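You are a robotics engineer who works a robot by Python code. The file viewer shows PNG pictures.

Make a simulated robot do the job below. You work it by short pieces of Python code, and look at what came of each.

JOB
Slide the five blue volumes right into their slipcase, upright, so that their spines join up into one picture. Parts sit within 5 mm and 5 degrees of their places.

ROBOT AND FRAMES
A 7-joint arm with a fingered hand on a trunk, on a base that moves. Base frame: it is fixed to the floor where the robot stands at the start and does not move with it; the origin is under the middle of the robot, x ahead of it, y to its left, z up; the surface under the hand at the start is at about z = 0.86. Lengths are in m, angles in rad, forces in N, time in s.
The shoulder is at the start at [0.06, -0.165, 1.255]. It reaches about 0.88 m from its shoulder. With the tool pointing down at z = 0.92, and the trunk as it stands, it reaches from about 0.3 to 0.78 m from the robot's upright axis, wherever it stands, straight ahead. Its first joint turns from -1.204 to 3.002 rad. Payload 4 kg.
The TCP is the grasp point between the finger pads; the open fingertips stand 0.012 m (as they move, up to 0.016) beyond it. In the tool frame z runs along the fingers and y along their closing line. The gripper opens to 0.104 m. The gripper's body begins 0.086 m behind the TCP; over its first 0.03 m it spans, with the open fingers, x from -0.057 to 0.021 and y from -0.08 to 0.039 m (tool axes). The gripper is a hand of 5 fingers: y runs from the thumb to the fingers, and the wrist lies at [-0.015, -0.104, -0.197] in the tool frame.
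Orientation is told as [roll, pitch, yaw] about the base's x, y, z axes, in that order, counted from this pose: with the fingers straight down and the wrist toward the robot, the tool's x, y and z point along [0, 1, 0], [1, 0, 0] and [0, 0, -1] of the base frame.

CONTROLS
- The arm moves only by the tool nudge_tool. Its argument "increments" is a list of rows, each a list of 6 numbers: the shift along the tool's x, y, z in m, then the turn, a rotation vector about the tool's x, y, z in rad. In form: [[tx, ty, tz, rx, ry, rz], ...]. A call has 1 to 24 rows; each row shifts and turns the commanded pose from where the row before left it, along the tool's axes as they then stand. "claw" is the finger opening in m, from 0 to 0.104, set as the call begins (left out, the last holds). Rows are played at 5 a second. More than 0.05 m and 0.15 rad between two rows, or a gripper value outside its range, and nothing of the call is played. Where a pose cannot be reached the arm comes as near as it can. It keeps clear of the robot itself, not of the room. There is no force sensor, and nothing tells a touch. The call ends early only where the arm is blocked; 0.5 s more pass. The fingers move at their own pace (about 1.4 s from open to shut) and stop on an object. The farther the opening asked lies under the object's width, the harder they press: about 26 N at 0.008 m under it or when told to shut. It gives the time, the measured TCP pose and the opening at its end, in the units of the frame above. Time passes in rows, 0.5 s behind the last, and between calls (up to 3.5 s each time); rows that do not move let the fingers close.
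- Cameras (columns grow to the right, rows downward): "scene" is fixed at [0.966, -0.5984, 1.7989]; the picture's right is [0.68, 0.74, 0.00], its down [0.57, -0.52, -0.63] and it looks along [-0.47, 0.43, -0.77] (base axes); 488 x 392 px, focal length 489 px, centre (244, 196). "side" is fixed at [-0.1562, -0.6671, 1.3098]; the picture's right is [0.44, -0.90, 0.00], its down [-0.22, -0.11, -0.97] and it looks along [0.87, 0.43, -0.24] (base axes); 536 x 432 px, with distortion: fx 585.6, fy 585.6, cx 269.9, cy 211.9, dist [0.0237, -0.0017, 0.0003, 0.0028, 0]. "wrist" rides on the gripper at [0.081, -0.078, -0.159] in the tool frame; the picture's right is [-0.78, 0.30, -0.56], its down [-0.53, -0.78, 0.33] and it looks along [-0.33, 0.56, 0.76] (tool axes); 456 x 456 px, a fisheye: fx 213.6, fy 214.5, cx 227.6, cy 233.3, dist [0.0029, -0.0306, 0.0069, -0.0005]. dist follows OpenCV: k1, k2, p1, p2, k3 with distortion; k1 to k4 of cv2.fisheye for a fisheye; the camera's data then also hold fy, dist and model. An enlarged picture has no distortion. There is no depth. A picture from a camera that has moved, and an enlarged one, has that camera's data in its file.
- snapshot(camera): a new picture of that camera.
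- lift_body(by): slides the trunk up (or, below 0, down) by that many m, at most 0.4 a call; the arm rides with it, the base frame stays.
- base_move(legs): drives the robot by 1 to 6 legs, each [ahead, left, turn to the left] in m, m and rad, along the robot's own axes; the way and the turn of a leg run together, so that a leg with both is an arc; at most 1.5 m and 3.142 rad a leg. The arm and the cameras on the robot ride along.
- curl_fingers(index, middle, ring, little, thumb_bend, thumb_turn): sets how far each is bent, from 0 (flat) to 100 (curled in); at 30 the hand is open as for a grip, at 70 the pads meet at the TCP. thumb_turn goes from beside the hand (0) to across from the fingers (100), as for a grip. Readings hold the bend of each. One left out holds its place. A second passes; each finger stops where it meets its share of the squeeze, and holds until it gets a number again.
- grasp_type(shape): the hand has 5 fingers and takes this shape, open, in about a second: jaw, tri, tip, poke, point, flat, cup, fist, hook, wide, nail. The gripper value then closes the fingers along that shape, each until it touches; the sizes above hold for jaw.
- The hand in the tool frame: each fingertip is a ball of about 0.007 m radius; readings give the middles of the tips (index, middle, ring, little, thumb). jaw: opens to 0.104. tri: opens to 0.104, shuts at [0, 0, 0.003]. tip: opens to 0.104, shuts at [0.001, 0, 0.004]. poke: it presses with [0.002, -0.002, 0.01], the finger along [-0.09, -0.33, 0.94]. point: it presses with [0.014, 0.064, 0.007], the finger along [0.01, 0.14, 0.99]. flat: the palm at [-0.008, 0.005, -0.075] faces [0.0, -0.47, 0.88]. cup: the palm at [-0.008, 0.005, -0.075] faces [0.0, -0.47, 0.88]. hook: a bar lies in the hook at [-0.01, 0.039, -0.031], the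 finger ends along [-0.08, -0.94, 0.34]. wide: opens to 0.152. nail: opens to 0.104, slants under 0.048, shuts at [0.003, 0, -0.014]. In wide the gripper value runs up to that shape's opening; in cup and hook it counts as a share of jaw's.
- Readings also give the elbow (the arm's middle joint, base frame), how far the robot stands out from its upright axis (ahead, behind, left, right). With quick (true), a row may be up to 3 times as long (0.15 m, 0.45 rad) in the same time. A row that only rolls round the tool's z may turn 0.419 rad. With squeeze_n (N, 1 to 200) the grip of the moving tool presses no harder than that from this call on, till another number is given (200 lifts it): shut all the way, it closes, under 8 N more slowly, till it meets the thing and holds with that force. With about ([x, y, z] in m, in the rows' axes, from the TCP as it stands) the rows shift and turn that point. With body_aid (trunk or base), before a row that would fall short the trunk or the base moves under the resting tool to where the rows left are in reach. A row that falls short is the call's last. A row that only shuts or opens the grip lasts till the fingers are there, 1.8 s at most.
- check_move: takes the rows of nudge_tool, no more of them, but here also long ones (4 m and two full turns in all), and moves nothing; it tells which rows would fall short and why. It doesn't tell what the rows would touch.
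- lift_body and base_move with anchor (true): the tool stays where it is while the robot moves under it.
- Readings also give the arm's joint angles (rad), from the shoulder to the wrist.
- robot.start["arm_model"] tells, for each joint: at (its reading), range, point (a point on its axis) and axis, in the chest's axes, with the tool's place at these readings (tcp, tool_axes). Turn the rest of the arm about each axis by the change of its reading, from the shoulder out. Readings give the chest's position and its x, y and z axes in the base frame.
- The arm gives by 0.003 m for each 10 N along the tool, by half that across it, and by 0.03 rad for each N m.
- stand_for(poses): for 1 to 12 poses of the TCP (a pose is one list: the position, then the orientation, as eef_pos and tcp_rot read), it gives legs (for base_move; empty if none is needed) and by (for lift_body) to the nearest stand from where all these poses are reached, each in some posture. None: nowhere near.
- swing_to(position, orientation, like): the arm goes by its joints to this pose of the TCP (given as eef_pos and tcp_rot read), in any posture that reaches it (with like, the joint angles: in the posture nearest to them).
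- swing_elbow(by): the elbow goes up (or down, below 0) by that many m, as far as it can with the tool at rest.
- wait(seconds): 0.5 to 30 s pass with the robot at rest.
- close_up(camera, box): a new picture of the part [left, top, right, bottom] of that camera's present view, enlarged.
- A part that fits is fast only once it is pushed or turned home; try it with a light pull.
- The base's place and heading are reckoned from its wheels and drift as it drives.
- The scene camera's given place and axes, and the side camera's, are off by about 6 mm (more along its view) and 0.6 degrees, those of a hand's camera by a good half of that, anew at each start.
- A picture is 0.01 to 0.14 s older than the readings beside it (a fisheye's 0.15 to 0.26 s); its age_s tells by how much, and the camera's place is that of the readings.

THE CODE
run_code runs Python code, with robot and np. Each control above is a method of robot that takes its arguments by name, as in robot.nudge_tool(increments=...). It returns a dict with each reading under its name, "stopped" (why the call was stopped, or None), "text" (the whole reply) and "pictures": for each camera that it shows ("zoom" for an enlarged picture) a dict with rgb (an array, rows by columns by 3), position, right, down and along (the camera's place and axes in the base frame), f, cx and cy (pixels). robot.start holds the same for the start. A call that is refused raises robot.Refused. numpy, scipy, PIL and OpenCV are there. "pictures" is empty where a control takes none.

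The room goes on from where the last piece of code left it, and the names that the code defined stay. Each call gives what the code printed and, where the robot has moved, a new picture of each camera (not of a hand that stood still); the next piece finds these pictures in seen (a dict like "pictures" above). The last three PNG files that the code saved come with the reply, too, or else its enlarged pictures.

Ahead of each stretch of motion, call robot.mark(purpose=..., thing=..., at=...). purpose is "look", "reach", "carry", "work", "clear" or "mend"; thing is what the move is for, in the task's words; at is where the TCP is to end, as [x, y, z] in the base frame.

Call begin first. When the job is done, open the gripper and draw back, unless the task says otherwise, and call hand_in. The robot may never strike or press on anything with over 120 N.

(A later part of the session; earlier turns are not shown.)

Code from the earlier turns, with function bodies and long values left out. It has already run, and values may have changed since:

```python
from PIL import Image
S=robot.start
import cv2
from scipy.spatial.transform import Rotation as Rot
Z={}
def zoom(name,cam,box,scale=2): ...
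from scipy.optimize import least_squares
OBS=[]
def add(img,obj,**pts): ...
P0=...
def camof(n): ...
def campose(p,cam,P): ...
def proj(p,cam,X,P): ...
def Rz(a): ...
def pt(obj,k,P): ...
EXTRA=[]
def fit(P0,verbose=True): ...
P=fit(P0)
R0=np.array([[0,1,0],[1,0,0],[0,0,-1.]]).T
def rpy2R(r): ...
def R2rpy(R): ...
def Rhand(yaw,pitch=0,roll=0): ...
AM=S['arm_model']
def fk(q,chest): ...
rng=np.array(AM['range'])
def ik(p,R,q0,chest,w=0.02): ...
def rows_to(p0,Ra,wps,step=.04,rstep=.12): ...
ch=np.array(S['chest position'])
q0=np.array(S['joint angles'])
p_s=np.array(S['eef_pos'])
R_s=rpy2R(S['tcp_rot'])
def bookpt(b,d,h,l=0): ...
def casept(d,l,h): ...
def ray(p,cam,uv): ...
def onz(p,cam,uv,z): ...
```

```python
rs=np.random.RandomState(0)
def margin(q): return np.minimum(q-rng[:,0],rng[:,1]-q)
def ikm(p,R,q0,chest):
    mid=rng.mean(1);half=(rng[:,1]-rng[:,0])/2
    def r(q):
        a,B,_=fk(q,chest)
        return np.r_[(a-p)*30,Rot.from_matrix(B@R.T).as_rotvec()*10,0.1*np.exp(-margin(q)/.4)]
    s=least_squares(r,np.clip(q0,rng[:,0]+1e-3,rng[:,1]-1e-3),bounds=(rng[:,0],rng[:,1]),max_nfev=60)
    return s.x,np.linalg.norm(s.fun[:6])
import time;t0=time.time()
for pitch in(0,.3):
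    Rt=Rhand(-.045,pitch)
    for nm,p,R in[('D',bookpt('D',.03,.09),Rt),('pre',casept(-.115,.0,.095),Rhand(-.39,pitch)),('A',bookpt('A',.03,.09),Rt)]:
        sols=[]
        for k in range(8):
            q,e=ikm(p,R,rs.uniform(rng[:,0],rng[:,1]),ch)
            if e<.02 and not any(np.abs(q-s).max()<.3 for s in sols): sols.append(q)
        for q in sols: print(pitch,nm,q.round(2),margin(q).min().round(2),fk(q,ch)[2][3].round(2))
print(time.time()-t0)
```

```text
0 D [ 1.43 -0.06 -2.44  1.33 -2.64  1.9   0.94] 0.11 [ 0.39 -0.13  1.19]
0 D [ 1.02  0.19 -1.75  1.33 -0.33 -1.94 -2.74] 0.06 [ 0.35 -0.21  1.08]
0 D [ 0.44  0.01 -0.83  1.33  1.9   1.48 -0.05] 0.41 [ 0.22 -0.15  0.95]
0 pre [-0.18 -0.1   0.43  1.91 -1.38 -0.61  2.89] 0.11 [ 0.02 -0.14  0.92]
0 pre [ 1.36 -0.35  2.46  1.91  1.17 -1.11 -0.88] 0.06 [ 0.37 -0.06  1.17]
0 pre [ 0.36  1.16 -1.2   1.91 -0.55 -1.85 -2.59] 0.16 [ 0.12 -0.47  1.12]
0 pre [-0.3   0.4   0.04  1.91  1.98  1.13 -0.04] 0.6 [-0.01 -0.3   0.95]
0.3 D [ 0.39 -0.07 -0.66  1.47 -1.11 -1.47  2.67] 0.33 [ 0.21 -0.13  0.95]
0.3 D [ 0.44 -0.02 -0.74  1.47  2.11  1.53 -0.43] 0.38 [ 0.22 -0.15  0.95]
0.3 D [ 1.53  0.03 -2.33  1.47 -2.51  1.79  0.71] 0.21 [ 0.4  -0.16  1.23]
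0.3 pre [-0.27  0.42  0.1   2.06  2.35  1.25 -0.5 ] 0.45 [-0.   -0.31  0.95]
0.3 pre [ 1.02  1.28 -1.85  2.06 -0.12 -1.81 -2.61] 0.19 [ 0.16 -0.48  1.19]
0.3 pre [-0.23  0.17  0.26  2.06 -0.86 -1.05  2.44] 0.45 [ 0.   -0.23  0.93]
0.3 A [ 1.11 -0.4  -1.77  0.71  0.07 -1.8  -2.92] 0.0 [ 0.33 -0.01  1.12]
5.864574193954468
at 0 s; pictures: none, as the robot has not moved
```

```python
qd=np.array([0.44,0.01,-0.83,1.33,1.9,1.48,-0.05])
for off in([0,0,0],[0,0,-.08],[0,0,-.15],[0.05,.1,0],[0.05,.1,-.08],[0,.15,-.08]):
  for pitch in(0,.2):
    c=ch+off;Rt=Rhand(-.045,pitch);Rc=Rhand(-.39,pitch);print(off,pitch)
    for nm,p,R in[('A',bookpt('A',.03,.09),Rt),('Aback',bookpt('A',-.11,.1),Rt),('Eback',bookpt('E',-.11,.1),Rt),('pre',casept(-.115,.05,.095),Rc),('in',casept(-.01,-.05,.07),Rc)]:
        q,e=ikm(p,R,qd,c);print('  ',nm,q.round(2),round(e,3),'m',margin(q).min().round(2),'elbow',fk(q,c)[2][3].round(2))
```

```text
[0, 0, 0] 0
   A [ 0.91 -0.4  -1.55  0.62  2.62  1.77  0.33] 0.388 m 0.0 elbow [ 0.3  -0.01  1.07]
   Aback [ 0.36 -0.38 -1.09  1.11  1.71  1.82 -0.04] 0.004 m 0.02 elbow [ 0.18 -0.02  0.97]
   Eback [-0.04  0.13 -0.7   1.88  1.69  1.41 -0.2 ] 0.0 m 0.53 elbow [ 0.06 -0.2   0.92]
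   pre [-0.22  0.35 -0.07  1.91  1.92  1.22 -0.08] 0.0 m 0.61 elbow [ 0.01 -0.28  0.94]
   in [-0.03  0.45  0.1   1.51  1.99  0.92  0.05] 0.0 m 0.85 elbow [ 0.07 -0.32  0.95]
[0, 0, 0] 0.2
   A [ 0.94 -0.4  -1.47  0.68  2.72  1.77  0.15] 0.089 m 0.0 elbow [ 0.31 -0.01  1.08]
   Aback [ 0.35 -0.39 -1.06  1.22  1.83  1.84 -0.24] 0.003 m 0.01 elbow [ 0.18 -0.02  0.97]
   Eback [-0.03  0.09 -0.67  1.98  1.84  1.45 -0.48] 0.0 m 0.5 elbow [ 0.07 -0.19  0.92]
   pre [-0.21  0.31 -0.01  2.01  2.13  1.23 -0.41] 0.0 m 0.5 elbow [ 0.01 -0.27  0.93]
   in [-0.02  0.36  0.24  1.62  2.24  0.88 -0.42] 0.0 m 0.62 elbow [ 0.08 -0.29  0.94]
[0, 0, -0.08] 0
   A [ 0.86 -0.4  -1.18  0.81  2.23  1.78  0.04] 0.004 m 0.0 elbow [ 0.3  -0.02  0.98]
   Aback [ 0.39 -0.39 -1.08  1.32  1.67  1.84 -0.28] 0.003 m 0.01 elbow [ 0.19 -0.02  0.89]
   Eback [ 0.02  0.1  -0.69  2.08  1.74  1.44 -0.47] 0.0 m 0.43 elbow [ 0.08 -0.19  0.84]
   pre [-0.18  0.33  0.01  2.12  2.04  1.23 -0.36] 0.001 m 0.4 elbow [ 0.02 -0.28  0.86]
   in [-0.02  0.42  0.23  1.73  2.17  0.91 -0.28] 0.0 m 0.69 elbow [ 0.07 -0.31  0.87]
[0, 0, -0.08] 0.2
   A [ 0.86 -0.39 -1.1   0.91  2.32  1.8  -0.16] 0.004 m 0.01 elbow [ 0.3  -0.02  0.98]
   Aback [ 0.45 -0.4  -1.08  1.39  1.85  1.93 -0.46] 0.005 m 0.0 elbow [ 0.2  -0.02  0.9 ]
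   Eback [ 0.05  0.03 -0.66  2.15  1.87  1.52 -0.74] 0.001 m 0.36 elbow [ 0.09 -0.16  0.84]
   pre [-0.13  0.26  0.07  2.2   2.23  1.29 -0.7 ] 0.001 m 0.31 elbow [ 0.04 -0.26  0.85]
   in [ 0.05  0.32  0.34  1.81  2.41  0.95 -0.74] 0.001 m 0.46 elbow [ 0.09 -0.28  0.86]
[0, 0, -0.15] 0
   A [ 0.9  -0.38 -1.1   0.98  2.18  1.82 -0.15] 0.003 m 0.02 elbow [ 0.31 -0.02  0.92]
   Aback [ 0.52 -0.4  -1.11  1.44  1.73  1.92 -0.46] 0.005 m 0.0 elbow [ 0.22 -0.02  0.84]
   Eback [ 0.13  0.05 -0.69  2.21  1.79  1.5  -0.7 ] 0.001 m 0.31 elbow [ 0.12 -0.17  0.77]
   pre [-0.08  0.3   0.07  2.26  2.16  1.27 -0.62] 0.001 m 0.25 elbow [ 0.05 -0.27  0.78]
   in [ 0.05  0.39  0.32  1.87  2.33  0.94 -0.57] 0.0 m 0.53 elbow [ 0.1 -0.3  0.8]
[0, 0, -0.15] 0.2
   A [ 0.92 -0.39 -1.03  1.04  2.29  1.86 -0.33] 0.003 m 0.01 elbow [ 0.31 -0.02  0.93]
   Aback [ 0.57 -0.4  -1.09  1.52  1.88  2.01 -0.63] 0.265 m 0.0 elbow [ 0.23 -0.02  0.85]
   Eback [ 0.17 -0.04 -0.65  2.26  1.89  1.6  -0.98] 0.001 m 0.26 elbow [ 0.13 -0.14  0.77]
   pre [ 0.01  0.21  0.14  2.32  2.31  1.36 -0.98] 0.001 m 0.19 elbow [ 0.08 -0.24  0.77]
   in [ 0.17  0.28  0.43  1.93  2.52  1.02 -1.03] 0.001 m 0.34 elbow [ 0.13 -0.27  0.79]
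[0.05, 0.1, 0] 0
   A [ 0.44 -0.16 -0.96  1.22  1.84  1.64 -0.03] 0.001 m 0.24 elbow [0.26 0.   0.96]
   Aback [ 0.04 -0.16 -0.96  1.6   1.49  1.65 -0.18] 0.001 m 0.24 elbow [0.13 0.01 0.92]
   Eback [-0.28  0.33 -0.5   2.11  1.75  1.28 -0.14] 0.0 m 0.4 elbow [ 0.04 -0.16  0.94]
   pre [-0.4   0.41  0.21  1.91  2.03  0.99  0.  ] 0.0 m 0.6 elbow [ 0.01 -0.2   0.96]
   in [-0.11  0.49  0.36  1.42  1.98  0.65  0.12] 0.0 m 0.88 elbow [ 0.1  -0.23  0.96]
[0.05, 0.1, 0] 0.2
   A [ 0.44 -0.17 -0.91  1.33  1.97  1.66 -0.26] 0.001 m 0.24 elbow [0.26 0.01 0.96]
   Aback [ 0.03 -0.19 -0.95  1.7   1.62  1.68 -0.41] 0.001 m 0.21 elbow [0.13 0.02 0.93]
   Eback [-0.28  0.29 -0.46  2.22  1.94  1.32 -0.45] 0.001 m 0.29 elbow [ 0.04 -0.15  0.93]
   pre [-0.38  0.37  0.29  2.02  2.3   1.   -0.4 ] 0.001 m 0.49 elbow [ 0.01 -0.19  0.96]
   in [-0.11  0.47  0.43  1.53  2.38  0.68 -0.42] 0.001 m 0.48 elbow [ 0.1  -0.23  0.96]
[0.05, 0.1, -0.08] 0
   A [ 0.47 -0.16 -0.91  1.43  1.84  1.66 -0.27] 0.001 m 0.24 elbow [0.27 0.01 0.89]
   Aback [ 0.09 -0.19 -0.99  1.78  1.5   1.67 -0.43] 0.001 m 0.21 elbow [0.15 0.02 0.85]
   Eback [-0.23  0.29 -0.47  2.33  1.85  1.31 -0.42] 0.001 m 0.19 elbow [ 0.05 -0.15  0.85]
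   pre [-0.38  0.4   0.33  2.12  2.24  1.   -0.31] 0.001 m 0.39 elbow [ 0.01 -0.2   0.88]
   in [-0.13  0.52  0.45  1.64  2.3   0.69 -0.25] 0.0 m 0.57 elbow [ 0.09 -0.24  0.88]
[0.05, 0.1, -0.08] 0.2
   A [ 0.49 -0.19 -0.86  1.5   1.96  1.71 -0.49] 0.001 m 0.21 elbow [0.28 0.02 0.89]
   Aback [ 0.1  -0.25 -0.97  1.85  1.6   1.73 -0.65] 0.002 m 0.15 elbow [0.15 0.03 0.85]
   Eback [-0.2   0.22 -0.43  2.41  2.02  1.38 -0.75] 0.002 m 0.1 elbow [ 0.06 -0.13  0.84]
   pre [-0.32  0.37  0.4   2.21  2.5   1.1  -0.68] 0.001 m 0.31 elbow [ 0.03 -0.2   0.87]
   in [-0.12  0.56  0.48  1.72  2.63  0.83 -0.65] 0.002 m 0.23 elbow [ 0.09 -0.25  0.89]
[0, 0.15, -0.08] 0
   A [ 0.55 -0.07 -0.85  1.39  1.95  1.57 -0.24] 0.001 m 0.33 elbow [0.25 0.02 0.89]
   Aback [ 0.17 -0.09 -0.87  1.82  1.64  1.6  -0.43] 0.001 m 0.31 elbow [0.13 0.03 0.85]
   Eback [-0.14  0.36 -0.31  2.23  2.05  1.22 -0.42] 0.001 m 0.28 elbow [ 0.04 -0.13  0.86]
   pre [-0.19  0.44  0.37  1.91  2.3   0.9  -0.36] 0.0 m 0.56 elbow [ 0.02 -0.17  0.87]
   in [ 0.12  0.53  0.47  1.35  2.23  0.53 -0.28] 0.0 m 0.64 elbow [ 0.11 -0.2   0.89]
[0, 0.15, -0.08] 0.2
   A [ 0.56 -0.1  -0.79  1.47  2.07  1.62 -0.47] 0.001 m 0.3 elbow [0.25 0.03 0.9 ]
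   Aback [ 0.19 -0.15 -0.84  1.89  1.76  1.66 -0.67] 0.001 m 0.25 elbow [0.14 0.05 0.85]
   Eback [-0.1   0.28 -0.25  2.31  2.24  1.3  -0.77] 0.001 m 0.2 elbow [ 0.05 -0.1   0.85]
   pre [-0.13  0.39  0.44  1.99  2.56  0.99 -0.78] 0.001 m 0.3 elbow [ 0.04 -0.15  0.87]
   in [ 0.13  0.56  0.48  1.43  2.62  0.68 -0.76] 0.002 m 0.25 elbow [ 0.11 -0.2   0.9 ]
at 0 s; pictures: none, as the robot has not moved
```

```python
for off in([0,0,0],[0,0,-.1]):
  for pitch in(0.1,.35):
    c=ch+off;Rt=Rhand(-.045,pitch,np.pi);Rc=Rhand(-.39,pitch,np.pi);print(off,pitch)
    q=q0.copy();pt_=bookpt('D',-.04,.09);rv=Rot.from_matrix(R_s.T@Rt).as_rotvec()
    for s in np.linspace(0,1,10)[1:]:
        q,e=ikm(p_s+(pt_-p_s)*s,R_s@Rot.from_rotvec(rv*s).as_matrix(),q,c)
    for nm,p,R in[('D',bookpt('D',.03,.09),Rt),('A',bookpt('A',.03,.09),Rt),('Aback',bookpt('A',-.11,.1),Rt),('Eback',bookpt('E',-.11,.1),Rt),('pre',casept(-.115,.05,.095),Rc),('in',casept(-.01,-.05,.07),Rc)]:
        q,e=ikm(p,R,q,c);print('  ',nm,q.round(2),round(e,3),'m',margin(q).min().round(2),'elbow',fk(q,c)[2][3].round(2))
c=ch+[0,.16,0]
for tgt in([.5,-.04,1.1],[.48,-.04,1.2]):
    q1,e=ikm(np.array(tgt),Rhand(-.045,0),qd,c);print(q1.round(2),e)
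    for s in np.linspace(0,1,9):
        a,B,pts=fk(q0+(q1-q0)*s,c);print('  ',a.round(2),pts[5].round(2),pts[3].round(2))
print([onz(S['pictures']['scene'],'scene',uv,0).round(2) for uv in[(258,78),(108,158),(135,250),(200,188)]])
```

```text
[0, 0, 0] 0.1
   D [ 1.98 -0.03 -2.57  1.81 -2.86  1.05 -2.2 ] 5.578 m 0.0 elbow [ 0.38 -0.14  1.38]
   A [ 1.86 -0.37 -2.57  1.49 -2.86  1.05 -2.1 ] 3.31 m 0.0 elbow [ 0.36 -0.03  1.33]
   Aback [ 1.97 -0.4  -2.48  1.95 -2.86  1.43 -1.99] 2.552 m 0.0 elbow [ 0.35 -0.02  1.36]
   Eback [ 2.05 -0.18 -2.57  2.41 -2.86  1.72 -1.9 ] 5.662 m 0.0 elbow [ 0.36 -0.09  1.39]
   pre [ 2.15  1.5  -2.57  1.89 -2.86  0.13 -3.  ] 6.325 m 0.0 elbow [ 0.1  -0.5   1.26]
   in [ 1.82  1.46 -2.35  1.25 -2.86 -0.56 -3.  ] 5.54 m 0.0 elbow [ 0.11 -0.5   1.25]
[0, 0, 0] 0.35
   D [ 1.58  0.71 -1.97  1.75 -2.86  0.36 -3.  ] 2.592 m 0.0 elbow [ 0.33 -0.37  1.25]
   A [ 1.46  0.22 -1.85  1.49 -2.86  0.61 -3.  ] 2.119 m 0.0 elbow [ 0.39 -0.22  1.21]
   Aback [ 2.04 -0.4  -2.51  1.96 -2.86  1.22 -1.82] 1.705 m 0.0 elbow [ 0.34 -0.02  1.38]
   Eback [ 1.77  1.06 -2.12  2.27 -2.86  0.54 -3.  ] 3.388 m 0.0 elbow [ 0.24 -0.45  1.28]
   pre [ 2.08  1.52 -2.57  1.86 -2.86  0.06 -3.  ] 4.307 m 0.0 elbow [ 0.09 -0.5   1.26]
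   in [ 1.96  1.45 -2.57  1.29 -2.86 -0.52 -3.  ] 3.371 m 0.0 elbow [ 0.12 -0.5   1.26]
[0, 0, -0.1] 0.1
   D [ 1.81  0.76 -2.    1.92 -2.86  0.49 -3.  ] 3.42 m 0.0 elbow [ 0.31 -0.39  1.21]
   A [ 1.67  0.23 -1.87  1.64 -2.86  0.76 -3.  ] 2.894 m 0.0 elbow [ 0.39 -0.22  1.18]
   Aback [ 2.25 -0.4  -2.44  2.09 -2.86  1.38 -1.86] 1.434 m 0.0 elbow [ 0.31 -0.02  1.34]
   Eback [ 2.32 -0.15 -2.57  2.51 -2.86  1.62 -1.82] 4.761 m 0.0 elbow [ 0.32 -0.1   1.37]
   pre [ 2.34  1.49 -2.57  2.12 -2.86  0.47 -3.  ] 5.639 m 0.0 elbow [ 0.1  -0.5   1.17]
   in [ 2.15  1.48 -2.57  1.23 -2.86 -0.63 -3.  ] 4.625 m 0.0 elbow [ 0.1  -0.5   1.17]
[0, 0, -0.1] 0.35
   D [ 1.71  0.8  -1.95  1.9  -2.86  0.42 -3.  ] 1.308 m 0.0 elbow [ 0.31 -0.4   1.18]
   A [ 1.56  0.3  -1.78  1.65 -2.86  0.71 -3.  ] 0.964 m 0.0 elbow [ 0.39 -0.25  1.15]
   Aback [ 2.38 -0.4  -2.47  2.09 -2.86  1.1  -1.65] 0.997 m 0.0 elbow [ 0.28 -0.02  1.37]
   Eback [ 1.98  1.16 -2.17  2.41 -2.86  0.56 -3.  ] 1.78 m 0.0 elbow [ 0.2  -0.47  1.21]
   pre [ 0.65  1.92 -1.02  2.13 -2.86 -0.02 -3.  ] 2.331 m 0.0 elbow [ 0.01 -0.49  1.24]
   in [ 0.09  1.76 -0.57  1.51 -2.86 -0.45 -3.  ] 2.232 m 0.0 elbow [ 0.07 -0.5   1.21]
[-0.01  0.24 -0.44  2.29  1.99  1.34 -0.61] 0.0010910839425761223
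   [0.51 0.1  1.22] [0.41 0.08 1.42] [ 0.31 -0.21  1.34]
   [0.38 0.17 1.16] [0.41 0.1  1.37] [ 0.34 -0.2   1.29]
   [0.26 0.21 1.19] [0.41 0.12 1.32] [ 0.35 -0.18  1.22]
   [0.19 0.19 1.27] [0.4  0.12 1.28] [ 0.34 -0.17  1.15]
   [0.21 0.14 1.36] [0.39 0.12 1.24] [ 0.32 -0.15  1.08]
   [0.29 0.07 1.4 ] [0.38 0.12 1.2 ] [ 0.28 -0.13  1.02]
   [0.4  0.01 1.36] [0.36 0.11 1.16] [ 0.22 -0.11  0.98]
   [ 0.48 -0.03  1.25] [0.34 0.09 1.12] [ 0.15 -0.1   0.94]
   [ 0.5  -0.04  1.1 ] [0.31 0.07 1.08] [ 0.08 -0.08  0.92]
[ 0.17  0.13 -0.41  2.49  2.09  1.47 -1.01] 0.002777571935461999
   [0.51 0.1  1.22] [0.41 0.08 1.42] [ 0.31 -0.21  1.34]
   [0.37 0.17 1.16] [0.4  0.11 1.38] [ 0.34 -0.19  1.29]
   [0.23 0.2  1.19] [0.39 0.13 1.34] [ 0.35 -0.17  1.23]
   [0.15 0.17 1.29] [0.37 0.14 1.31] [ 0.35 -0.15  1.17]
   [0.15 0.1  1.38] [0.35 0.14 1.28] [ 0.34 -0.13  1.11]
   [0.23 0.02 1.43] [0.34 0.13 1.26] [ 0.31 -0.11  1.05]
   [ 0.34 -0.03  1.4 ] [0.32 0.11 1.24] [ 0.26 -0.09  0.99]
   [ 0.43 -0.06  1.32] [0.31 0.1  1.21] [ 0.2  -0.06  0.95]
   [ 0.48 -0.04  1.2 ] [0.29 0.07 1.18] [ 0.14 -0.04  0.93]
[array([-0.75,  1.1 ,  0.  ]), array([-0.79,  0.07,  0.  ]), array([-0.23, -0.15, -0.  ]), array([-0.31,  0.29,  0.  ])]
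at 0 s; pictures: none, as the robot has not moved
```

```python
AX=np.array(AM['axis']);AX/=np.linalg.norm(AX,axis=1)[:,None];PT=np.array(AM['point']);TCP0=np.array(AM['tcp']);TA=np.array(AM['tool_axes']).T;AT=np.array(AM['at'])
KK=[np.array([[0,-a[2],a[1]],[a[2],0,-a[0]],[-a[1],a[0],0]]) for a in AX];KK2=[k@k for k in KK]
def fkj(q):
    R=np.eye(3);t=np.zeros(3);pts=np.zeros((7,3));ax=np.zeros((7,3))
    for i in range(7):
        pts[i]=R@PT[i]+t;ax[i]=R@AX[i];d=q[i]-AT[i]
        Ri=np.eye(3)+np.sin(d)*KK[i]+(1-np.cos(d))*KK2[i]
        t=t+R@(PT[i]-Ri@PT[i]);R=R@Ri
    p=R@TCP0+t
    return p,R@TA,pts,np.vstack([np.cross(ax,p-pts).T,ax.T])
def ikn(p,R,q,it=40):
    q=q.copy()
    for k in range(it):
        a,B,_,J=fkj(q);E=R@B.T
        e=np.r_[p-a,cv2.Rodrigues(E)[0].ravel()]
        Ji=J.T@np.linalg.inv(J@J.T+1e-5*np.eye(6))
        w=np.exp(-(margin(q)-margin(q).min())/.08);g=w*np.sign(rng.mean(1)-q)/w.sum()
        dq=Ji@e+(np.eye(7)-Ji@J)@g*(.25 if k<it-12 else .05 if k<it-3 else 0)
        q+=dq*min(1,.4/np.abs(dq).max())
    return q,np.linalg.norm(e)
def keyposes(pitch):
    Rt=Rhand(-.045,pitch);Rc=Rhand(-.39,pitch)
    return [('A',bookpt('A',.03,.09),Rt),('Aback',bookpt('A',-.11,.1),Rt),('E',bookpt('E',.03,.09),Rt),('Eback',bookpt('E',-.11,.1),Rt),('pre',casept(-.115,.05,.095),Rc),('in',casept(-.0,-.05,.07),Rc)]
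def evalstand(v,pitch,qi,verbose=False):
    bx,by,h,dz=v;Rb=Rz(h);c=np.array([bx,by,1.255+dz]);m=[]
    for nm,p,R in keyposes(pitch):
        q,e=ikn(Rb.T@(p-c),Rb.T@R,qi,30);m.append(margin(q).min()-20*e)
        if verbose: print('  ',nm,q.round(2),round(e,4),margin(q).min().round(2),(Rb@fkj(q)[2][3]+c).round(2))
    return min(m)
qu=np.array([1.6,0.3,-2.2,1.7,-2.5,1.8,.5]);t0=time.time()
for pitch in(.2,.4,.6):
    best=[]
    for k in range(120):
        v=rs.uniform([-.1,-.15,-.1,-.3],[.15,.15,.7,.0]);best.append((evalstand(v,pitch,qu),v))
    best.sort(key=lambda a:-a[0]);print(pitch,[(round(a,2),b.round(2)) for a,b in best[:3]])
    evalstand(best[0][1],pitch,qu,True)
print(time.time()-t0)
```

```text
0.2 [(np.float64(0.01), array([-0.09,  0.14, -0.1 , -0.25])), (np.float64(-0.06), array([-0.03,  0.01, -0.01, -0.25])), (np.float64(-0.08), array([-0.04, -0.02, -0.02, -0.2 ]))]
   A [ 1.83 -0.14 -2.05  1.12 -2.46  1.66  0.23] 0.0 0.26 [0.28 0.01 1.09]
   Aback [ 2.21 -0.19 -2.22  1.69 -2.01  1.78  0.65] 0.0 0.21 [0.23 0.03 1.2 ]
   E [ 2.    0.45 -2.27  1.58 -2.61  1.42  0.33] 0.0 0.26 [ 0.23 -0.19  1.13]
   Eback [ 2.16  0.63 -2.3   2.13 -2.6   1.73  0.45] 0.0 0.26 [ 0.17 -0.24  1.16]
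   pre [ 2.21  1.18 -2.45  1.86 -2.86  1.45  0.19] 0.0 0.01 [ 0.05 -0.34  1.08]
   in [ 1.98  1.04 -2.43  1.24 -2.83  0.96  0.23] 0.0 0.04 [ 0.1  -0.33  1.07]
0.4 [(np.float64(0.11), array([-0.05,  0.08, -0.09, -0.2 ])), (np.float64(0.1), array([-0.05,  0.02,  0.05, -0.27])), (np.float64(0.06), array([ 0.02,  0.05, -0.08, -0.27]))]
   A [ 1.77 -0.24 -1.94  1.1  -2.37  1.77  0.12] 0.0 0.16 [ 0.32 -0.02  1.11]
   Aback [ 2.14 -0.29 -2.1   1.63 -1.86  1.84  0.57] 0.0 0.11 [0.28 0.   1.22]
   E [ 1.95  0.41 -2.16  1.69 -2.45  1.58  0.23] 0.0 0.4 [ 0.28 -0.23  1.16]
   Eback [ 2.21  0.44 -2.31  2.21 -2.28  1.76  0.55] 0.0 0.25 [ 0.24 -0.24  1.23]
   pre [ 2.12  1.23 -2.32  2.07 -2.73  1.65  0.07] 0.0 0.13 [ 0.08 -0.41  1.11]
   in [ 2.    1.18 -2.33  1.55 -2.75  1.18  0.  ] 0.0 0.12 [ 0.1 -0.4  1.1]
0.6 [(np.float64(0.28), array([-0.1 ,  0.1 ,  0.02, -0.24])), (np.float64(0.13), array([-0.09,  0.12,  0.14, -0.13])), (np.float64(0.11), array([-0.02,  0.13,  0.14, -0.19]))]
   A [ 1.85 -0.12 -1.96  0.91 -2.17  1.66 -0.18] 0.0 0.28 [0.28 0.01 1.1 ]
   Aback [ 2.23 -0.1  -2.18  1.54 -1.72  1.69  0.25] 0.0 0.3 [ 0.23 -0.    1.22]
   E [ 1.97  0.56 -2.05  1.48 -2.31  1.51 -0.18] 0.0 0.5 [ 0.24 -0.22  1.12]
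   Eback [ 2.25  0.69 -2.22  2.04 -2.17  1.69  0.09] 0.0 0.31 [ 0.18 -0.26  1.18]
   pre [ 2.15  1.31 -2.13  1.84 -2.53  1.62 -0.33] 0.0 0.33 [ 0.06 -0.38  1.07]
   in [ 1.96  1.21 -2.09  1.26 -2.49  1.16 -0.49] 0.0 0.37 [ 0.1  -0.37  1.06]
30.492579221725464
at 0 s; pictures: none, as the robot has not moved
```

```python
for v in([0,.15,0,0],[0.03,.15,0,-.03],[0,.18,0,-.03],[0.03,.2,0,0],[0,0,.4,0],[0,.1,.3,0]):
    print(v, evalstand(np.array(v),0,qd,True))
c=ch+[0.02,.18,0]
def dev(qa,qb,c):
    ps=np.array([fkj(qa+(qb-qa)*s)[0]+c for s in np.linspace(0,1,21)])
    d=ps[-1]-ps[0];t=np.clip((ps-ps[0])@d/(d@d),0,1)
    return np.linalg.norm(ps-ps[0]-t[:,None]*d,axis=1).max(), min(ps[0,2],ps[-1,2])-ps[:,2].min(),ps
for tgt in([.52,-.04,1.0],[.5,-.04,1.1]):
    q1,e=ikn(np.array(tgt)-c,Rhand(-.045,0),qd);d=dev(q0,q1,c);print(q1.round(2),d[0],d[1]);print(d[2][::2].round(2))
```

```text
A [ 0.57 -0.03 -0.99  1.18  2.03  1.59  0.03] 0.0 0.37 [0.25 0.02 0.98]
   Aback [ 0.15 -0.04 -0.9   1.63  1.66  1.6  -0.18] 0.0 0.36 [0.12 0.02 0.92]
   E [ 0.25  0.38 -0.49  1.58  2.05  1.15 -0.06] 0.0 0.78 [ 0.15 -0.13  0.95]
   Eback [-0.13  0.49 -0.47  2.02  1.96  1.29 -0.09] 0.0 0.49 [ 0.04 -0.16  0.95]
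   pre [-0.22  0.47  0.24  1.7   2.08  0.88 -0.01] 0.0 0.78 [ 0.01 -0.17  0.96]
   in [0.17 0.59 0.26 1.03 1.84 0.56 0.29] 0.0 1.0 [ 0.12 -0.21  0.98]
[0, 0.15, 0, 0] 0.36119845957175833
   A [ 0.47 -0.03 -0.91  1.38  1.92  1.6  -0.13] 0.0 0.37 [0.25 0.01 0.93]
   Aback [ 0.08 -0.05 -0.91  1.78  1.6   1.61 -0.29] 0.0 0.35 [0.13 0.02 0.89]
   E [ 0.16  0.38 -0.42  1.76  2.07  1.16 -0.19] 0.0 0.75 [ 0.16 -0.13  0.91]
   Eback [-0.16  0.59 -0.52  2.17  2.01  1.41 -0.13] 0.0 0.34 [ 0.06 -0.19  0.94]
   pre [-0.36  0.59  0.24  1.85  2.21  1.   -0.01] 0.0 0.65 [ 0.01 -0.21  0.96]
   in [0.07 0.53 0.45 1.24 1.99 0.49 0.01] 0.0 0.87 [ 0.13 -0.19  0.94]
[0.03, 0.15, 0, -0.03] 0.340432795376346
   A [ 0.53  0.02 -0.89  1.34  1.99  1.55 -0.1 ] 0.0 0.43 [0.24 0.02 0.94]
   Aback [ 0.12  0.01 -0.84  1.78  1.68  1.56 -0.29] 0.0 0.41 [0.11 0.03 0.89]
   E [ 0.22  0.38 -0.36  1.66  2.1   1.07 -0.18] 0.0 0.77 [ 0.14 -0.1   0.92]
   Eback [-0.11  0.63 -0.45  2.1   2.1   1.34 -0.11] 0.0 0.41 [ 0.04 -0.18  0.95]
   pre [-0.21  0.52  0.32  1.72  2.2   0.84 -0.1 ] 0.0 0.67 [ 0.01 -0.16  0.94]
   in [0.22 0.6  0.39 1.02 1.86 0.44 0.17] 0.0 0.98 [ 0.14 -0.18  0.96]
[0, 0.18, 0, -0.03] 0.4087850343854347
   A [ 0.4   0.06 -0.85  1.41  1.91  1.51 -0.07] 0.0 0.46 [0.23 0.03 0.95]
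   Aback [-0.    0.05 -0.82  1.82  1.62  1.52 -0.21] 0.0 0.45 [0.1  0.03 0.92]
   E [ 0.11  0.43 -0.34  1.68  2.05  1.04 -0.08] 0.0 0.81 [ 0.14 -0.1   0.95]
   Eback [-0.23  0.7  -0.44  2.09  2.05  1.34  0.04] 0.0 0.43 [ 0.04 -0.17  0.99]
   pre [-0.3   0.54  0.33  1.66  2.12  0.8   0.06] 0.0 0.74 [ 0.02 -0.14  0.98]
   in [0.14 0.71 0.22 0.92 1.81 0.51 0.48] 0.0 0.89 [ 0.14 -0.19  1.01]
[0.03, 0.2, 0, 0] 0.4264168710145523
   A [ 0.58 -0.11 -0.66  0.99  1.85  1.69  0.04] 0.0 0.29 [ 0.28 -0.01  0.98]
   Aback [ 0.24 -0.2  -0.67  1.4   1.54  1.78 -0.14] 0.0 0.2 [ 0.17 -0.02  0.94]
   E [ 0.07  0.25 -0.23  1.7   1.87  1.35 -0.14] 0.0 0.66 [ 0.19 -0.19  0.93]
   Eback [-0.28  0.17 -0.29  2.05  1.67  1.43 -0.17] 0.0 0.46 [ 0.07 -0.2   0.93]
   pre [-0.59  0.35  0.34  2.    2.02  1.3   0.06] 0.0 0.51 [ 0.02 -0.3   0.98]
   in [-0.39  0.43  0.6   1.56  2.06  0.89  0.13] 0.0 0.76 [ 0.08 -0.31  0.97]
[0, 0, 0.4, 0] 0.19819742207361749
   A [ 0.43  0.01 -0.62  1.28  1.82  1.58 -0.05] 0.0 0.41 [0.25 0.02 0.95]
   Aback [ 0.08 -0.07 -0.66  1.66  1.55  1.65 -0.19] 0.0 0.34 [0.13 0.01 0.92]
   E [ 0.01  0.38 -0.17  1.73  1.99  1.21 -0.1 ] 0.0 0.78 [ 0.16 -0.15  0.94]
   Eback [-0.36  0.41 -0.23  2.11  1.88  1.39 -0.08] 0.0 0.4 [ 0.05 -0.19  0.95]
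   pre [-0.58  0.49  0.43  1.85  2.14  1.12  0.13] 0.0 0.57 [ 0.01 -0.24  1.  ]
   in [-0.23  0.53  0.66  1.28  1.97  0.63  0.2 ] 0.0 0.89 [ 0.11 -0.23  0.97]
[0, 0.1, 0.3, 0] 0.3355503498237336
[-0.1   0.38 -0.49  2.07  1.92  1.31 -0.22] 0.30575589349021737 0.0
[[ 0.53  0.12  1.22]
 [ 0.44  0.18  1.16]
 [ 0.35  0.22  1.16]
 [ 0.28  0.23  1.2 ]
 [ 0.25  0.22  1.27]
 [ 0.28  0.19  1.33]
 [ 0.34  0.14  1.36]
 [ 0.42  0.08  1.33]
 [ 0.49  0.03  1.25]
 [ 0.53 -0.01  1.14]
 [ 0.52 -0.04  1.  ]]
[ 0.02  0.48 -0.53  2.36  2.08  1.52 -0.49] 0.34423252358610434 0.0
[[ 0.53  0.12  1.22]
 [ 0.43  0.17  1.16]
 [ 0.32  0.2   1.16]
 [ 0.24  0.2   1.21]
 [ 0.2   0.18  1.28]
 [ 0.22  0.14  1.35]
 [ 0.28  0.09  1.38]
 [ 0.36  0.03  1.37]
 [ 0.44 -0.01  1.31]
 [ 0.49 -0.03  1.22]
 [ 0.5  -0.04  1.1 ]]
at 0 s; pictures: none, as the robot has not moved
```

```python
from scipy.optimize import minimize
c=ch+[0.01,.16,0]
pend=bookpt('D',-.085,.115);Rend=Rhand(-.045,0)
q1,e=ikn(pend-c,Rend,qd);print(q1.round(2),pend)
def cost(qm):
    a=dev(q0,qm,c);b=dev(qm,q1,c);ps=np.vstack([a[2],b[2]])
    L=np.linalg.norm(np.diff(ps,axis=0),axis=1).sum()
    pen=sum(max(0,d[0]-.13)+max(0,d[1]-.02) for d in(a,b))*20
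    pen+=20*np.maximum(0,np.minimum(ps[:,0]-.54,1.22-ps[:,2])).max()+20*max(0,.3-ps[:,0].min())+20*max(0,.25-margin(qm).min())
    J=np.abs(qm-q0).max()+np.abs(q1-qm).max()
    return L+pen+.1*J+.06*(np.abs(qm-q0).sum()+np.abs(q1-qm).sum())
out=[]
for j6 in(.3,1.0,1.45):
    qm=(q0+q1)/2;qm[5]=j6
    s=minimize(cost,qm,method='Nelder-Mead',options=dict(maxfev=500,initial_simplex=np.vstack([qm,qm+.3*np.eye(7)])));out.append((s.fun,s.x))
    a=dev(q0,s.x,c);b=dev(s.x,q1,c);print(round(s.fun,3),s.x.round(2),a[:2],b[:2])
qm=min(out,key=lambda a:a[0])[1]
for qa,qb in((q0,qm),(qm,q1)):
    for s in np.linspace(0,1,7):
        a,B,pts,_=fkj(qa+(qb-qa)*s);print((a+c).round(2),(pts[5]+c).round(2),(pts[3]+c).round(2),(a+c+B@[.081,-.078,-.159]).round(2))
```

```text
[-0.07  0.31 -0.51  2.    1.88  1.29 -0.22] [ 0.52448196 -0.03952107  0.99099802]
1.549 [ 0.46  0.79 -0.87  1.24  0.17  1.63 -0.75] (np.float64(0.12963397121517276), np.float64(0.0)) (np.float64(0.060370695490984144), np.float64(0.0))
1.604 [ 0.9   0.77 -0.51  1.32 -0.68  1.61 -0.94] (np.float64(0.0423679766467456), np.float64(0.019866045749643346)) (np.float64(0.07873746711059806), np.float64(0.0))
1.603 [ 0.89  0.72 -0.52  1.26 -0.6   1.69 -0.77] (np.float64(0.04730250285743709), np.float64(0.019958080511123466)) (np.float64(0.07859299613476706), np.float64(0.0))
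[0.52 0.1  1.22] [0.42 0.08 1.42] [ 0.32 -0.21  1.34] [0.45 0.18 1.38]
[0.48 0.12 1.15] [0.48 0.06 1.37] [ 0.33 -0.22  1.28] [0.51 0.15 1.34]
[0.45 0.14 1.12] [0.53 0.02 1.3 ] [ 0.33 -0.22  1.22] [0.57 0.12 1.27]
[0.43 0.15 1.12] [ 0.55 -0.02  1.21] [ 0.31 -0.23  1.17] [0.6  0.07 1.18]
[0.45 0.13 1.12] [ 0.56 -0.06  1.11] [ 0.28 -0.23  1.11] [0.6  0.02 1.06]
[0.48 0.08 1.1 ] [ 0.53 -0.11  1.  ] [ 0.24 -0.23  1.07] [ 0.57 -0.02  0.96]
[0.51 0.   1.05] [ 0.48 -0.17  0.9 ] [ 0.19 -0.24  1.04] [ 0.5  -0.07  0.87]
[0.51 0.   1.05] [ 0.48 -0.17  0.9 ] [ 0.19 -0.24  1.04] [ 0.5  -0.07  0.87]
[0.52 0.   1.08] [ 0.46 -0.1   0.9 ] [ 0.18 -0.22  1.01] [0.48 0.   0.89]
[ 0.53 -0.01  1.1 ] [ 0.43 -0.05  0.9 ] [ 0.16 -0.2   0.99] [0.45 0.05 0.93]
[ 0.54 -0.03  1.09] [ 0.41 -0.    0.91] [ 0.14 -0.17  0.97] [0.43 0.08 0.98]
[ 0.54 -0.05  1.06] [0.38 0.03 0.93] [ 0.12 -0.15  0.95] [0.41 0.08 1.02]
[ 0.54 -0.05  1.03] [0.36 0.06 0.95] [ 0.09 -0.12  0.94] [0.39 0.07 1.05]
[ 0.52 -0.04  0.99] [0.33 0.07 0.98] [ 0.07 -0.1   0.93] [0.37 0.05 1.07]
at 0 s; pictures: none, as the robot has not moved
```

```python
def body(q):
    a,B,pts,_=fkj(q);return a+c,pts[5]+c,a+c+B@[.081,-.078,-.159],pts[3]+c
def cost(qm):
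    L=0;pen=0
    for qa,qb in((q0,qm),(qm,q1)):
        Bd=np.array([body(qa+(qb-qa)*s) for s in np.linspace(0,1,11)]);ps=Bd[:,0]
        d=ps[-1]-ps[0];t=np.clip((ps-ps[0])@d/(d@d),0,1)
        pen+=max(0,np.linalg.norm(ps-ps[0]-t[:,None]*d,axis=1).max()-.14)+max(0,min(ps[0,2],ps[-1,2])-ps[:,2].min()-.025)
        L+=np.linalg.norm(np.diff(ps,axis=0),axis=1).sum()
        pen+=np.maximum(0,np.minimum(ps[:,0]-.535,1.2-ps[:,2])).max()+max(0,.28-ps[:,0].min())
        for k in(1,2): pen+=np.maximum(0,np.minimum(Bd[:,k,0]-.48,1.25-Bd[:,k,2])).max()+max(0,.975-Bd[:,k,2].min())+max(0,.25-Bd[:,k,0].min())
    pen+=max(0,.25-margin(qm).min())
    return L+20*pen+.1*(np.abs(qm-q0).max()+np.abs(q1-qm).max())+.08*(np.abs(qm-q0).sum()+np.abs(q1-qm).sum())
out=[]
for j6,f in((.3,.5),(1.0,.5),(1.45,.4),(.8,.6)):
    qm=q0+(q1-q0)*f;qm[5]=j6
    s=minimize(cost,qm,method='Nelder-Mead',options=dict(maxfev=700,initial_simplex=np.vstack([qm,qm+.3*np.eye(7)])));out.append((s.fun,s.x))
    a=dev(q0,s.x,c);b=dev(s.x,q1,c);print(round(s.fun,3),s.x.round(2),a[:2],b[:2])
qm=min(out,key=lambda a:a[0])[1]
for qa,qb in((q0,qm),(qm,q1)):
    for s in np.linspace(0,1,7): print(*[x.round(2) for x in body(qa+(qb-qa)*s)])
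```

```text
2.037 [ 0.93  1.26 -0.6   2.21 -0.87  0.78 -1.33] (np.float64(0.0670444330557037), np.float64(0.02074851183858728)) (np.float64(0.09283334788695626), np.float64(0.0))
1.916 [ 0.81  1.35 -0.51  1.95 -0.31  1.16 -0.39] (np.float64(0.0722082934515887), np.float64(0.024602928421633585)) (np.float64(0.07051236459283103), np.float64(0.0))
1.944 [ 1.04  0.91 -0.51  1.89 -0.7   1.59 -0.8 ] (np.float64(0.060429069834221895), np.float64(0.013396494732601294)) (np.float64(0.12854499815054007), np.float64(0.0))
2.048 [ 0.99  0.61 -0.4   1.98 -1.06  1.27 -1.15] (np.float64(0.08116234313978081), np.float64(0.0061378995986201)) (np.float64(0.14101074781527106), np.float64(0.0))
[0.52 0.1  1.22] [0.42 0.08 1.42] [0.45 0.18 1.38] [ 0.32 -0.21  1.34]
[0.49 0.11 1.2 ] [0.44 0.03 1.4 ] [0.48 0.13 1.39] [ 0.31 -0.24  1.3 ]
[0.46 0.12 1.2 ] [ 0.45 -0.02  1.38] [0.51 0.07 1.39] [ 0.29 -0.27  1.26]
[0.45 0.11 1.22] [ 0.45 -0.07  1.36] [ 0.53 -0.    1.36] [ 0.26 -0.29  1.23]
[0.44 0.09 1.25] [ 0.45 -0.12  1.34] [ 0.54 -0.07  1.32] [ 0.22 -0.31  1.21]
[0.44 0.05 1.28] [ 0.43 -0.17  1.32] [ 0.52 -0.12  1.28] [ 0.18 -0.32  1.2 ]
[0.45 0.02 1.31] [ 0.42 -0.2   1.32] [ 0.49 -0.16  1.25] [ 0.14 -0.33  1.21]
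[0.45 0.02 1.31] [ 0.42 -0.2   1.32] [ 0.49 -0.16  1.25] [ 0.14 -0.33  1.21]
[0.42 0.04 1.33] [ 0.44 -0.16  1.24] [ 0.47 -0.08  1.18] [ 0.17 -0.31  1.16]
[0.43 0.03 1.34] [ 0.44 -0.12  1.17] [ 0.44 -0.01  1.15] [ 0.18 -0.29  1.1 ]
[ 0.46 -0.01  1.32] [ 0.43 -0.07  1.1 ] [0.41 0.03 1.13] [ 0.17 -0.25  1.04]
[ 0.51 -0.05  1.25] [ 0.41 -0.02  1.05] [0.38 0.05 1.13] [ 0.15 -0.2   0.99]
[ 0.53 -0.06  1.13] [0.37 0.03 1.01] [0.38 0.05 1.11] [ 0.11 -0.15  0.95]
[ 0.52 -0.04  0.99] [0.33 0.07 0.98] [0.37 0.05 1.07] [ 0.07 -0.1   0.93]
at 0 s; pictures: none, as the robot has not moved
```

```python
def show(r):
    global L
    L=r
    print('stop',r['stopped'],'t',r['t'],'pos',np.round(r['eef_pos'],4),'gap',r['finger_gap'],'q',np.round(r['joint angles'],2),'elbow',r['elbow'],'base',r['robot x, y, heading'],'chest',r['chest position'])
    Rm=rpy2R(r['tcp_rot']);print('   ypr',Rot.from_matrix(Rm@Rhand(0).T).as_euler('ZYX').round(4),'bend',r['bend'])
robot.mark(purpose='reach',thing='first volume (rainbow foot)',at=bookpt('D',.035,.09).tolist())
r=robot.base_move(legs=[[0.01,0.16,0]]);show(r)
if not r['stopped']:
    a,B,_,_=fkj(qm)
    U,_,Vt=np.linalg.svd(B);B=U@Vt
    try:
        r=robot.swing_to(position=(a+c).tolist(),orientation=R2rpy(B).tolist(),like=qm.tolist());show(r)
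        if not r['stopped'] and np.abs(np.array(r['joint angles'])-qm).max()<.5:
            r=robot.swing_to(position=pend.tolist(),orientation=R2rpy(Rend).tolist(),like=q1.tolist());show(r)
    except robot.Refused as e: print('refused',e)
```

```text
stop None t 2.0 pos [0.5279 0.0944 1.2196] gap 0.1034 q [ 1.9   0.72 -1.44  1.98 -1.82  1.59 -1.9 ] elbow [0.3229, -0.2144, 1.3421] base [0.0109, 0.1576, -0.001] chest [0.0121, 0.1568, 1.2554]
   ypr [2.5546 1.5672 0.9828] bend [30.0, 30.0, 30.0, 30.0, 30.0, 97.0]
stop None t 7.4 pos [0.4455 0.0186 1.3125] gap 0.1035 q [-0.23  2.04  0.12  1.96  0.39  1.17 -1.09] elbow [0.1262, -0.3055, 1.4022] base [0.0109, 0.1577, -0.001] chest [0.0114, 0.1551, 1.2548]
   ypr [ 1.1444 -0.3696  2.3857] bend [30.0, 30.0, 30.0, 30.0, 30.0, 97.0]
at 7 s; pictures: scene, wrist, side
```

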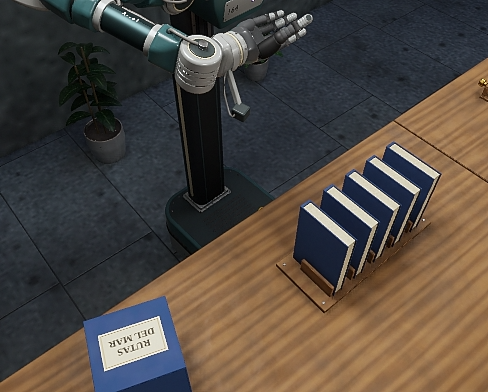

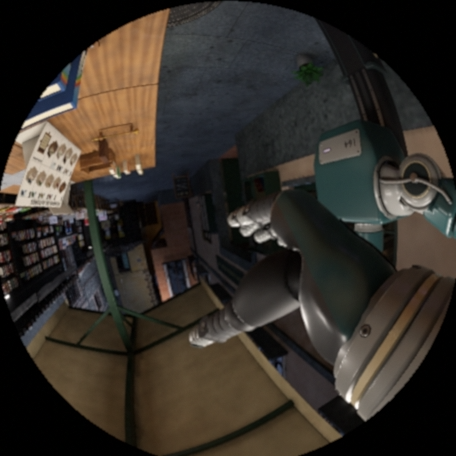

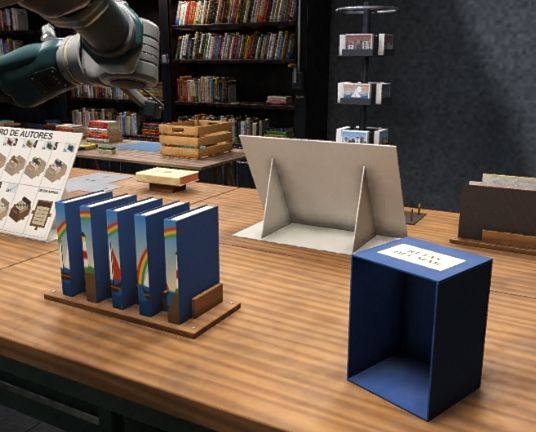

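```python
c=np.array(L['chest position']);qn=np.array(L['joint angles'])
for q3 in(-.9,-.5,-.1):
    qq=q1.copy();qq[2]=q3
    for k in range(20):
        a,B,_,J=fkj(qq);e=np.r_[pend-c-a,cv2.Rodrigues(Rend@B.T)[0].ravel()];J[:,2]=0;qq+=np.linalg.pinv(J)@e*.5
    print(qq.round(2),dev(qn,qq,c)[:2])
    for s in np.linspace(0,1,7): print('  ',*[x.round(2) for x in body(qn+(qq-qn)*s)])
```

```text
[ 0.21  0.59 -0.9   1.99  2.1   1.66 -0.06] (np.float64(0.17648350540281474), np.float64(0.0))
   [0.44 0.02 1.31] [ 0.41 -0.2   1.32] [ 0.48 -0.16  1.25] [ 0.12 -0.31  1.4 ]
   [ 0.45 -0.04  1.33] [ 0.39 -0.24  1.24] [ 0.44 -0.17  1.18] [ 0.1  -0.34  1.33]
   [ 0.47 -0.11  1.31] [ 0.38 -0.24  1.16] [ 0.41 -0.14  1.13] [ 0.09 -0.35  1.24]
   [ 0.48 -0.16  1.26] [ 0.36 -0.2   1.08] [ 0.39 -0.1   1.1 ] [ 0.09 -0.33  1.16]
   [ 0.5  -0.18  1.18] [ 0.36 -0.13  1.01] [ 0.38 -0.06  1.09] [ 0.1  -0.3   1.09]
   [ 0.52 -0.14  1.08] [ 0.35 -0.03  0.98] [ 0.37 -0.01  1.08] [ 0.12 -0.25  1.02]
   [ 0.52 -0.04  0.99] [0.33 0.07 0.98] [0.37 0.05 1.07] [ 0.14 -0.18  0.97]
[-0.07  0.29 -0.5   1.99  1.87  1.28 -0.22] (np.float64(0.16728197223554228), np.float64(0.0))
   [0.44 0.02 1.31] [ 0.41 -0.2   1.32] [ 0.48 -0.16  1.25] [ 0.12 -0.31  1.4 ]
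   [ 0.46 -0.04  1.32] [ 0.39 -0.24  1.24] [ 0.45 -0.17  1.18] [ 0.1  -0.34  1.31]
   [ 0.48 -0.11  1.3 ] [ 0.38 -0.24  1.15] [ 0.42 -0.14  1.12] [ 0.08 -0.34  1.21]
   [ 0.49 -0.16  1.24] [ 0.36 -0.2   1.06] [ 0.4  -0.1   1.08] [ 0.07 -0.32  1.12]
   [ 0.5  -0.17  1.15] [ 0.35 -0.12  1.  ] [ 0.38 -0.05  1.07] [ 0.06 -0.26  1.03]
   [ 0.52 -0.13  1.06] [ 0.34 -0.03  0.97] [ 0.37 -0.    1.07] [ 0.06 -0.19  0.97]
   [ 0.52 -0.04  0.99] [0.33 0.07 0.98] [0.37 0.05 1.07] [ 0.07 -0.1   0.93]
[-0.22 -0.22 -0.1   1.99  1.58  0.72 -0.33] (np.float64(0.17156865266233734), np.float64(0.0))
   [0.44 0.02 1.31] [ 0.41 -0.2   1.32] [ 0.48 -0.16  1.25] [ 0.12 -0.31  1.4 ]
   [ 0.47 -0.05  1.32] [ 0.39 -0.24  1.23] [ 0.46 -0.18  1.17] [ 0.09 -0.35  1.28]
   [ 0.49 -0.12  1.28] [ 0.37 -0.24  1.13] [ 0.43 -0.15  1.1 ] [ 0.07 -0.33  1.16]
   [ 0.51 -0.17  1.21] [ 0.35 -0.19  1.05] [ 0.4  -0.1   1.06] [ 0.04 -0.28  1.05]
   [ 0.51 -0.17  1.11] [ 0.34 -0.12  0.99] [ 0.39 -0.04  1.04] [ 0.02 -0.18  0.97]
   [ 0.52 -0.12  1.03] [ 0.33 -0.02  0.96] [0.37 0.01 1.05] [ 0.01 -0.06  0.92]
   [ 0.52 -0.04  0.99] [0.33 0.07 0.98] [0.37 0.05 1.07] [0.02 0.07 0.93]
at 7 s; pictures: none, as the robot has not moved
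```

```python
try:
    r=robot.swing_to(position=pend.tolist(),orientation=R2rpy(Rend).tolist(),like=q1.tolist());show(r)
except robot.Refused as e: print('refused',e)
```

```text
stop None t 10.9 pos [ 0.5239 -0.0379  0.9919] gap 0.1035 q [ 0.25  0.62 -0.95  2.    2.12  1.7  -0.04] elbow [0.1504, -0.1909, 0.9803] base [0.0109, 0.1577, -0.001] chest [0.0121, 0.1565, 1.255]
   ypr [-0.0452  0.0038  0.003 ] bend [30.0, 30.0, 30.0, 30.0, 30.0, 97.0]
at 11 s; pictures: scene, wrist, side
```

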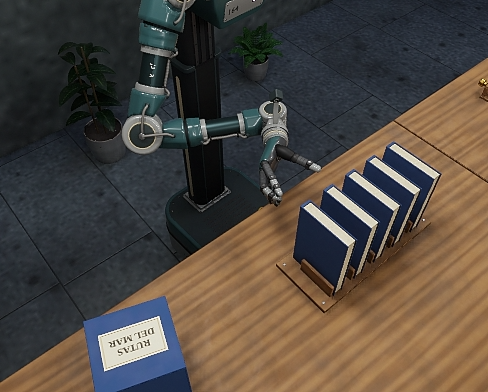

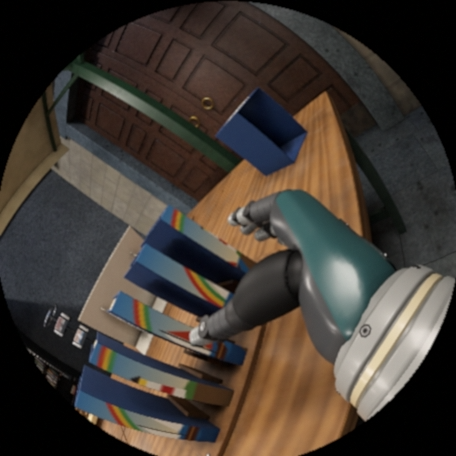

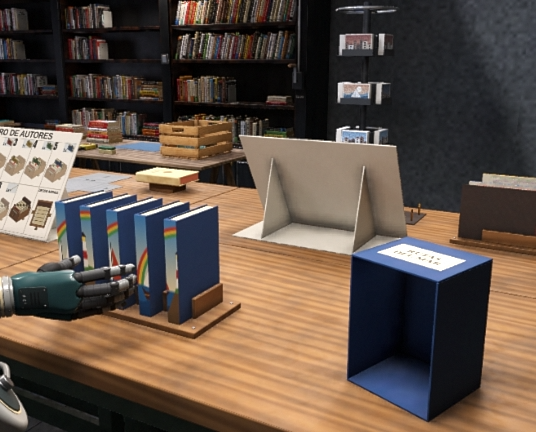

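```python
from PIL import ImageDraw
def tips(r=None):
    r=r or L;return np.array(r['eef_pos'])+np.array(r['fingertips'])@rpy2R(r['tcp_rot']).T
def overlay(name,pts,scale=2,rad=3,col=(255,0,0)):
    p=Z[name];im=Image.fromarray(p['rgb']);im=im.resize((im.width*scale,im.height*scale),Image.BICUBIC);d=ImageDraw.Draw(im)
    for X in pts:
        u,v=proj(p,camof(name),X,P)*scale;d.ellipse([u-rad,v-rad,u+rad,v+rad],outline=col)
    im.save(name+'.png')
CK=[a+b+c_ for a in'FB' for b in'LR' for c_ in'TB']
allpts=lambda objs:[pt(o,k,P) for o in objs for k in CK]
zoom('c4','scene',[245,130,335,212]);zoom('s6','side',[50,235,150,325]);zoom('w2','wrist',[70,195,270,445])
T4=tips();L4=L
overlay('c4',T4);overlay('s6',T4);overlay('w2',allpts('ABCDE')+list(T4))
for n in('c4','s6','w2'):print(n,(proj(Z[n],camof(n),T4,P)*2).round(0).tolist())
print({a:b for a,b in Z['w2'].items() if a!='rgb'})
```

```text
c4 (392, 488, 3) 2336.9 24.1 315.5
s6 (434, 536, 3) 2824.2 1087.4 -111.3
w2 (456, 456, 3) 184.3 395.1 60.5
c4 [[368.0, 635.0], [365.0, 689.0], [347.0, 719.0], [295.0, 711.0], [736.0, 399.0]]
s6 [[869.0, 338.0], [882.0, 439.0], [866.0, 540.0], [789.0, 664.0], [339.0, 253.0]]
w2 [[803.0, 103.0], [824.0, 118.0], [848.0, 129.0], [886.0, 134.0], [738.0, 313.0]]
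{'position': array([0.3692, 0.0467, 1.0718]), 'right': array([-0.5719, -0.2671, -0.7755]), 'down': array([ 0.3654,  0.7636, -0.5325]), 'along': array([ 0.7344, -0.588 , -0.3391]), 'f': 184.3, 'cx': 395.1, 'cy': 60.5, 'age_s': 0.213}
at 11 s; pictures: c4.png, s6.png, w2.png
```

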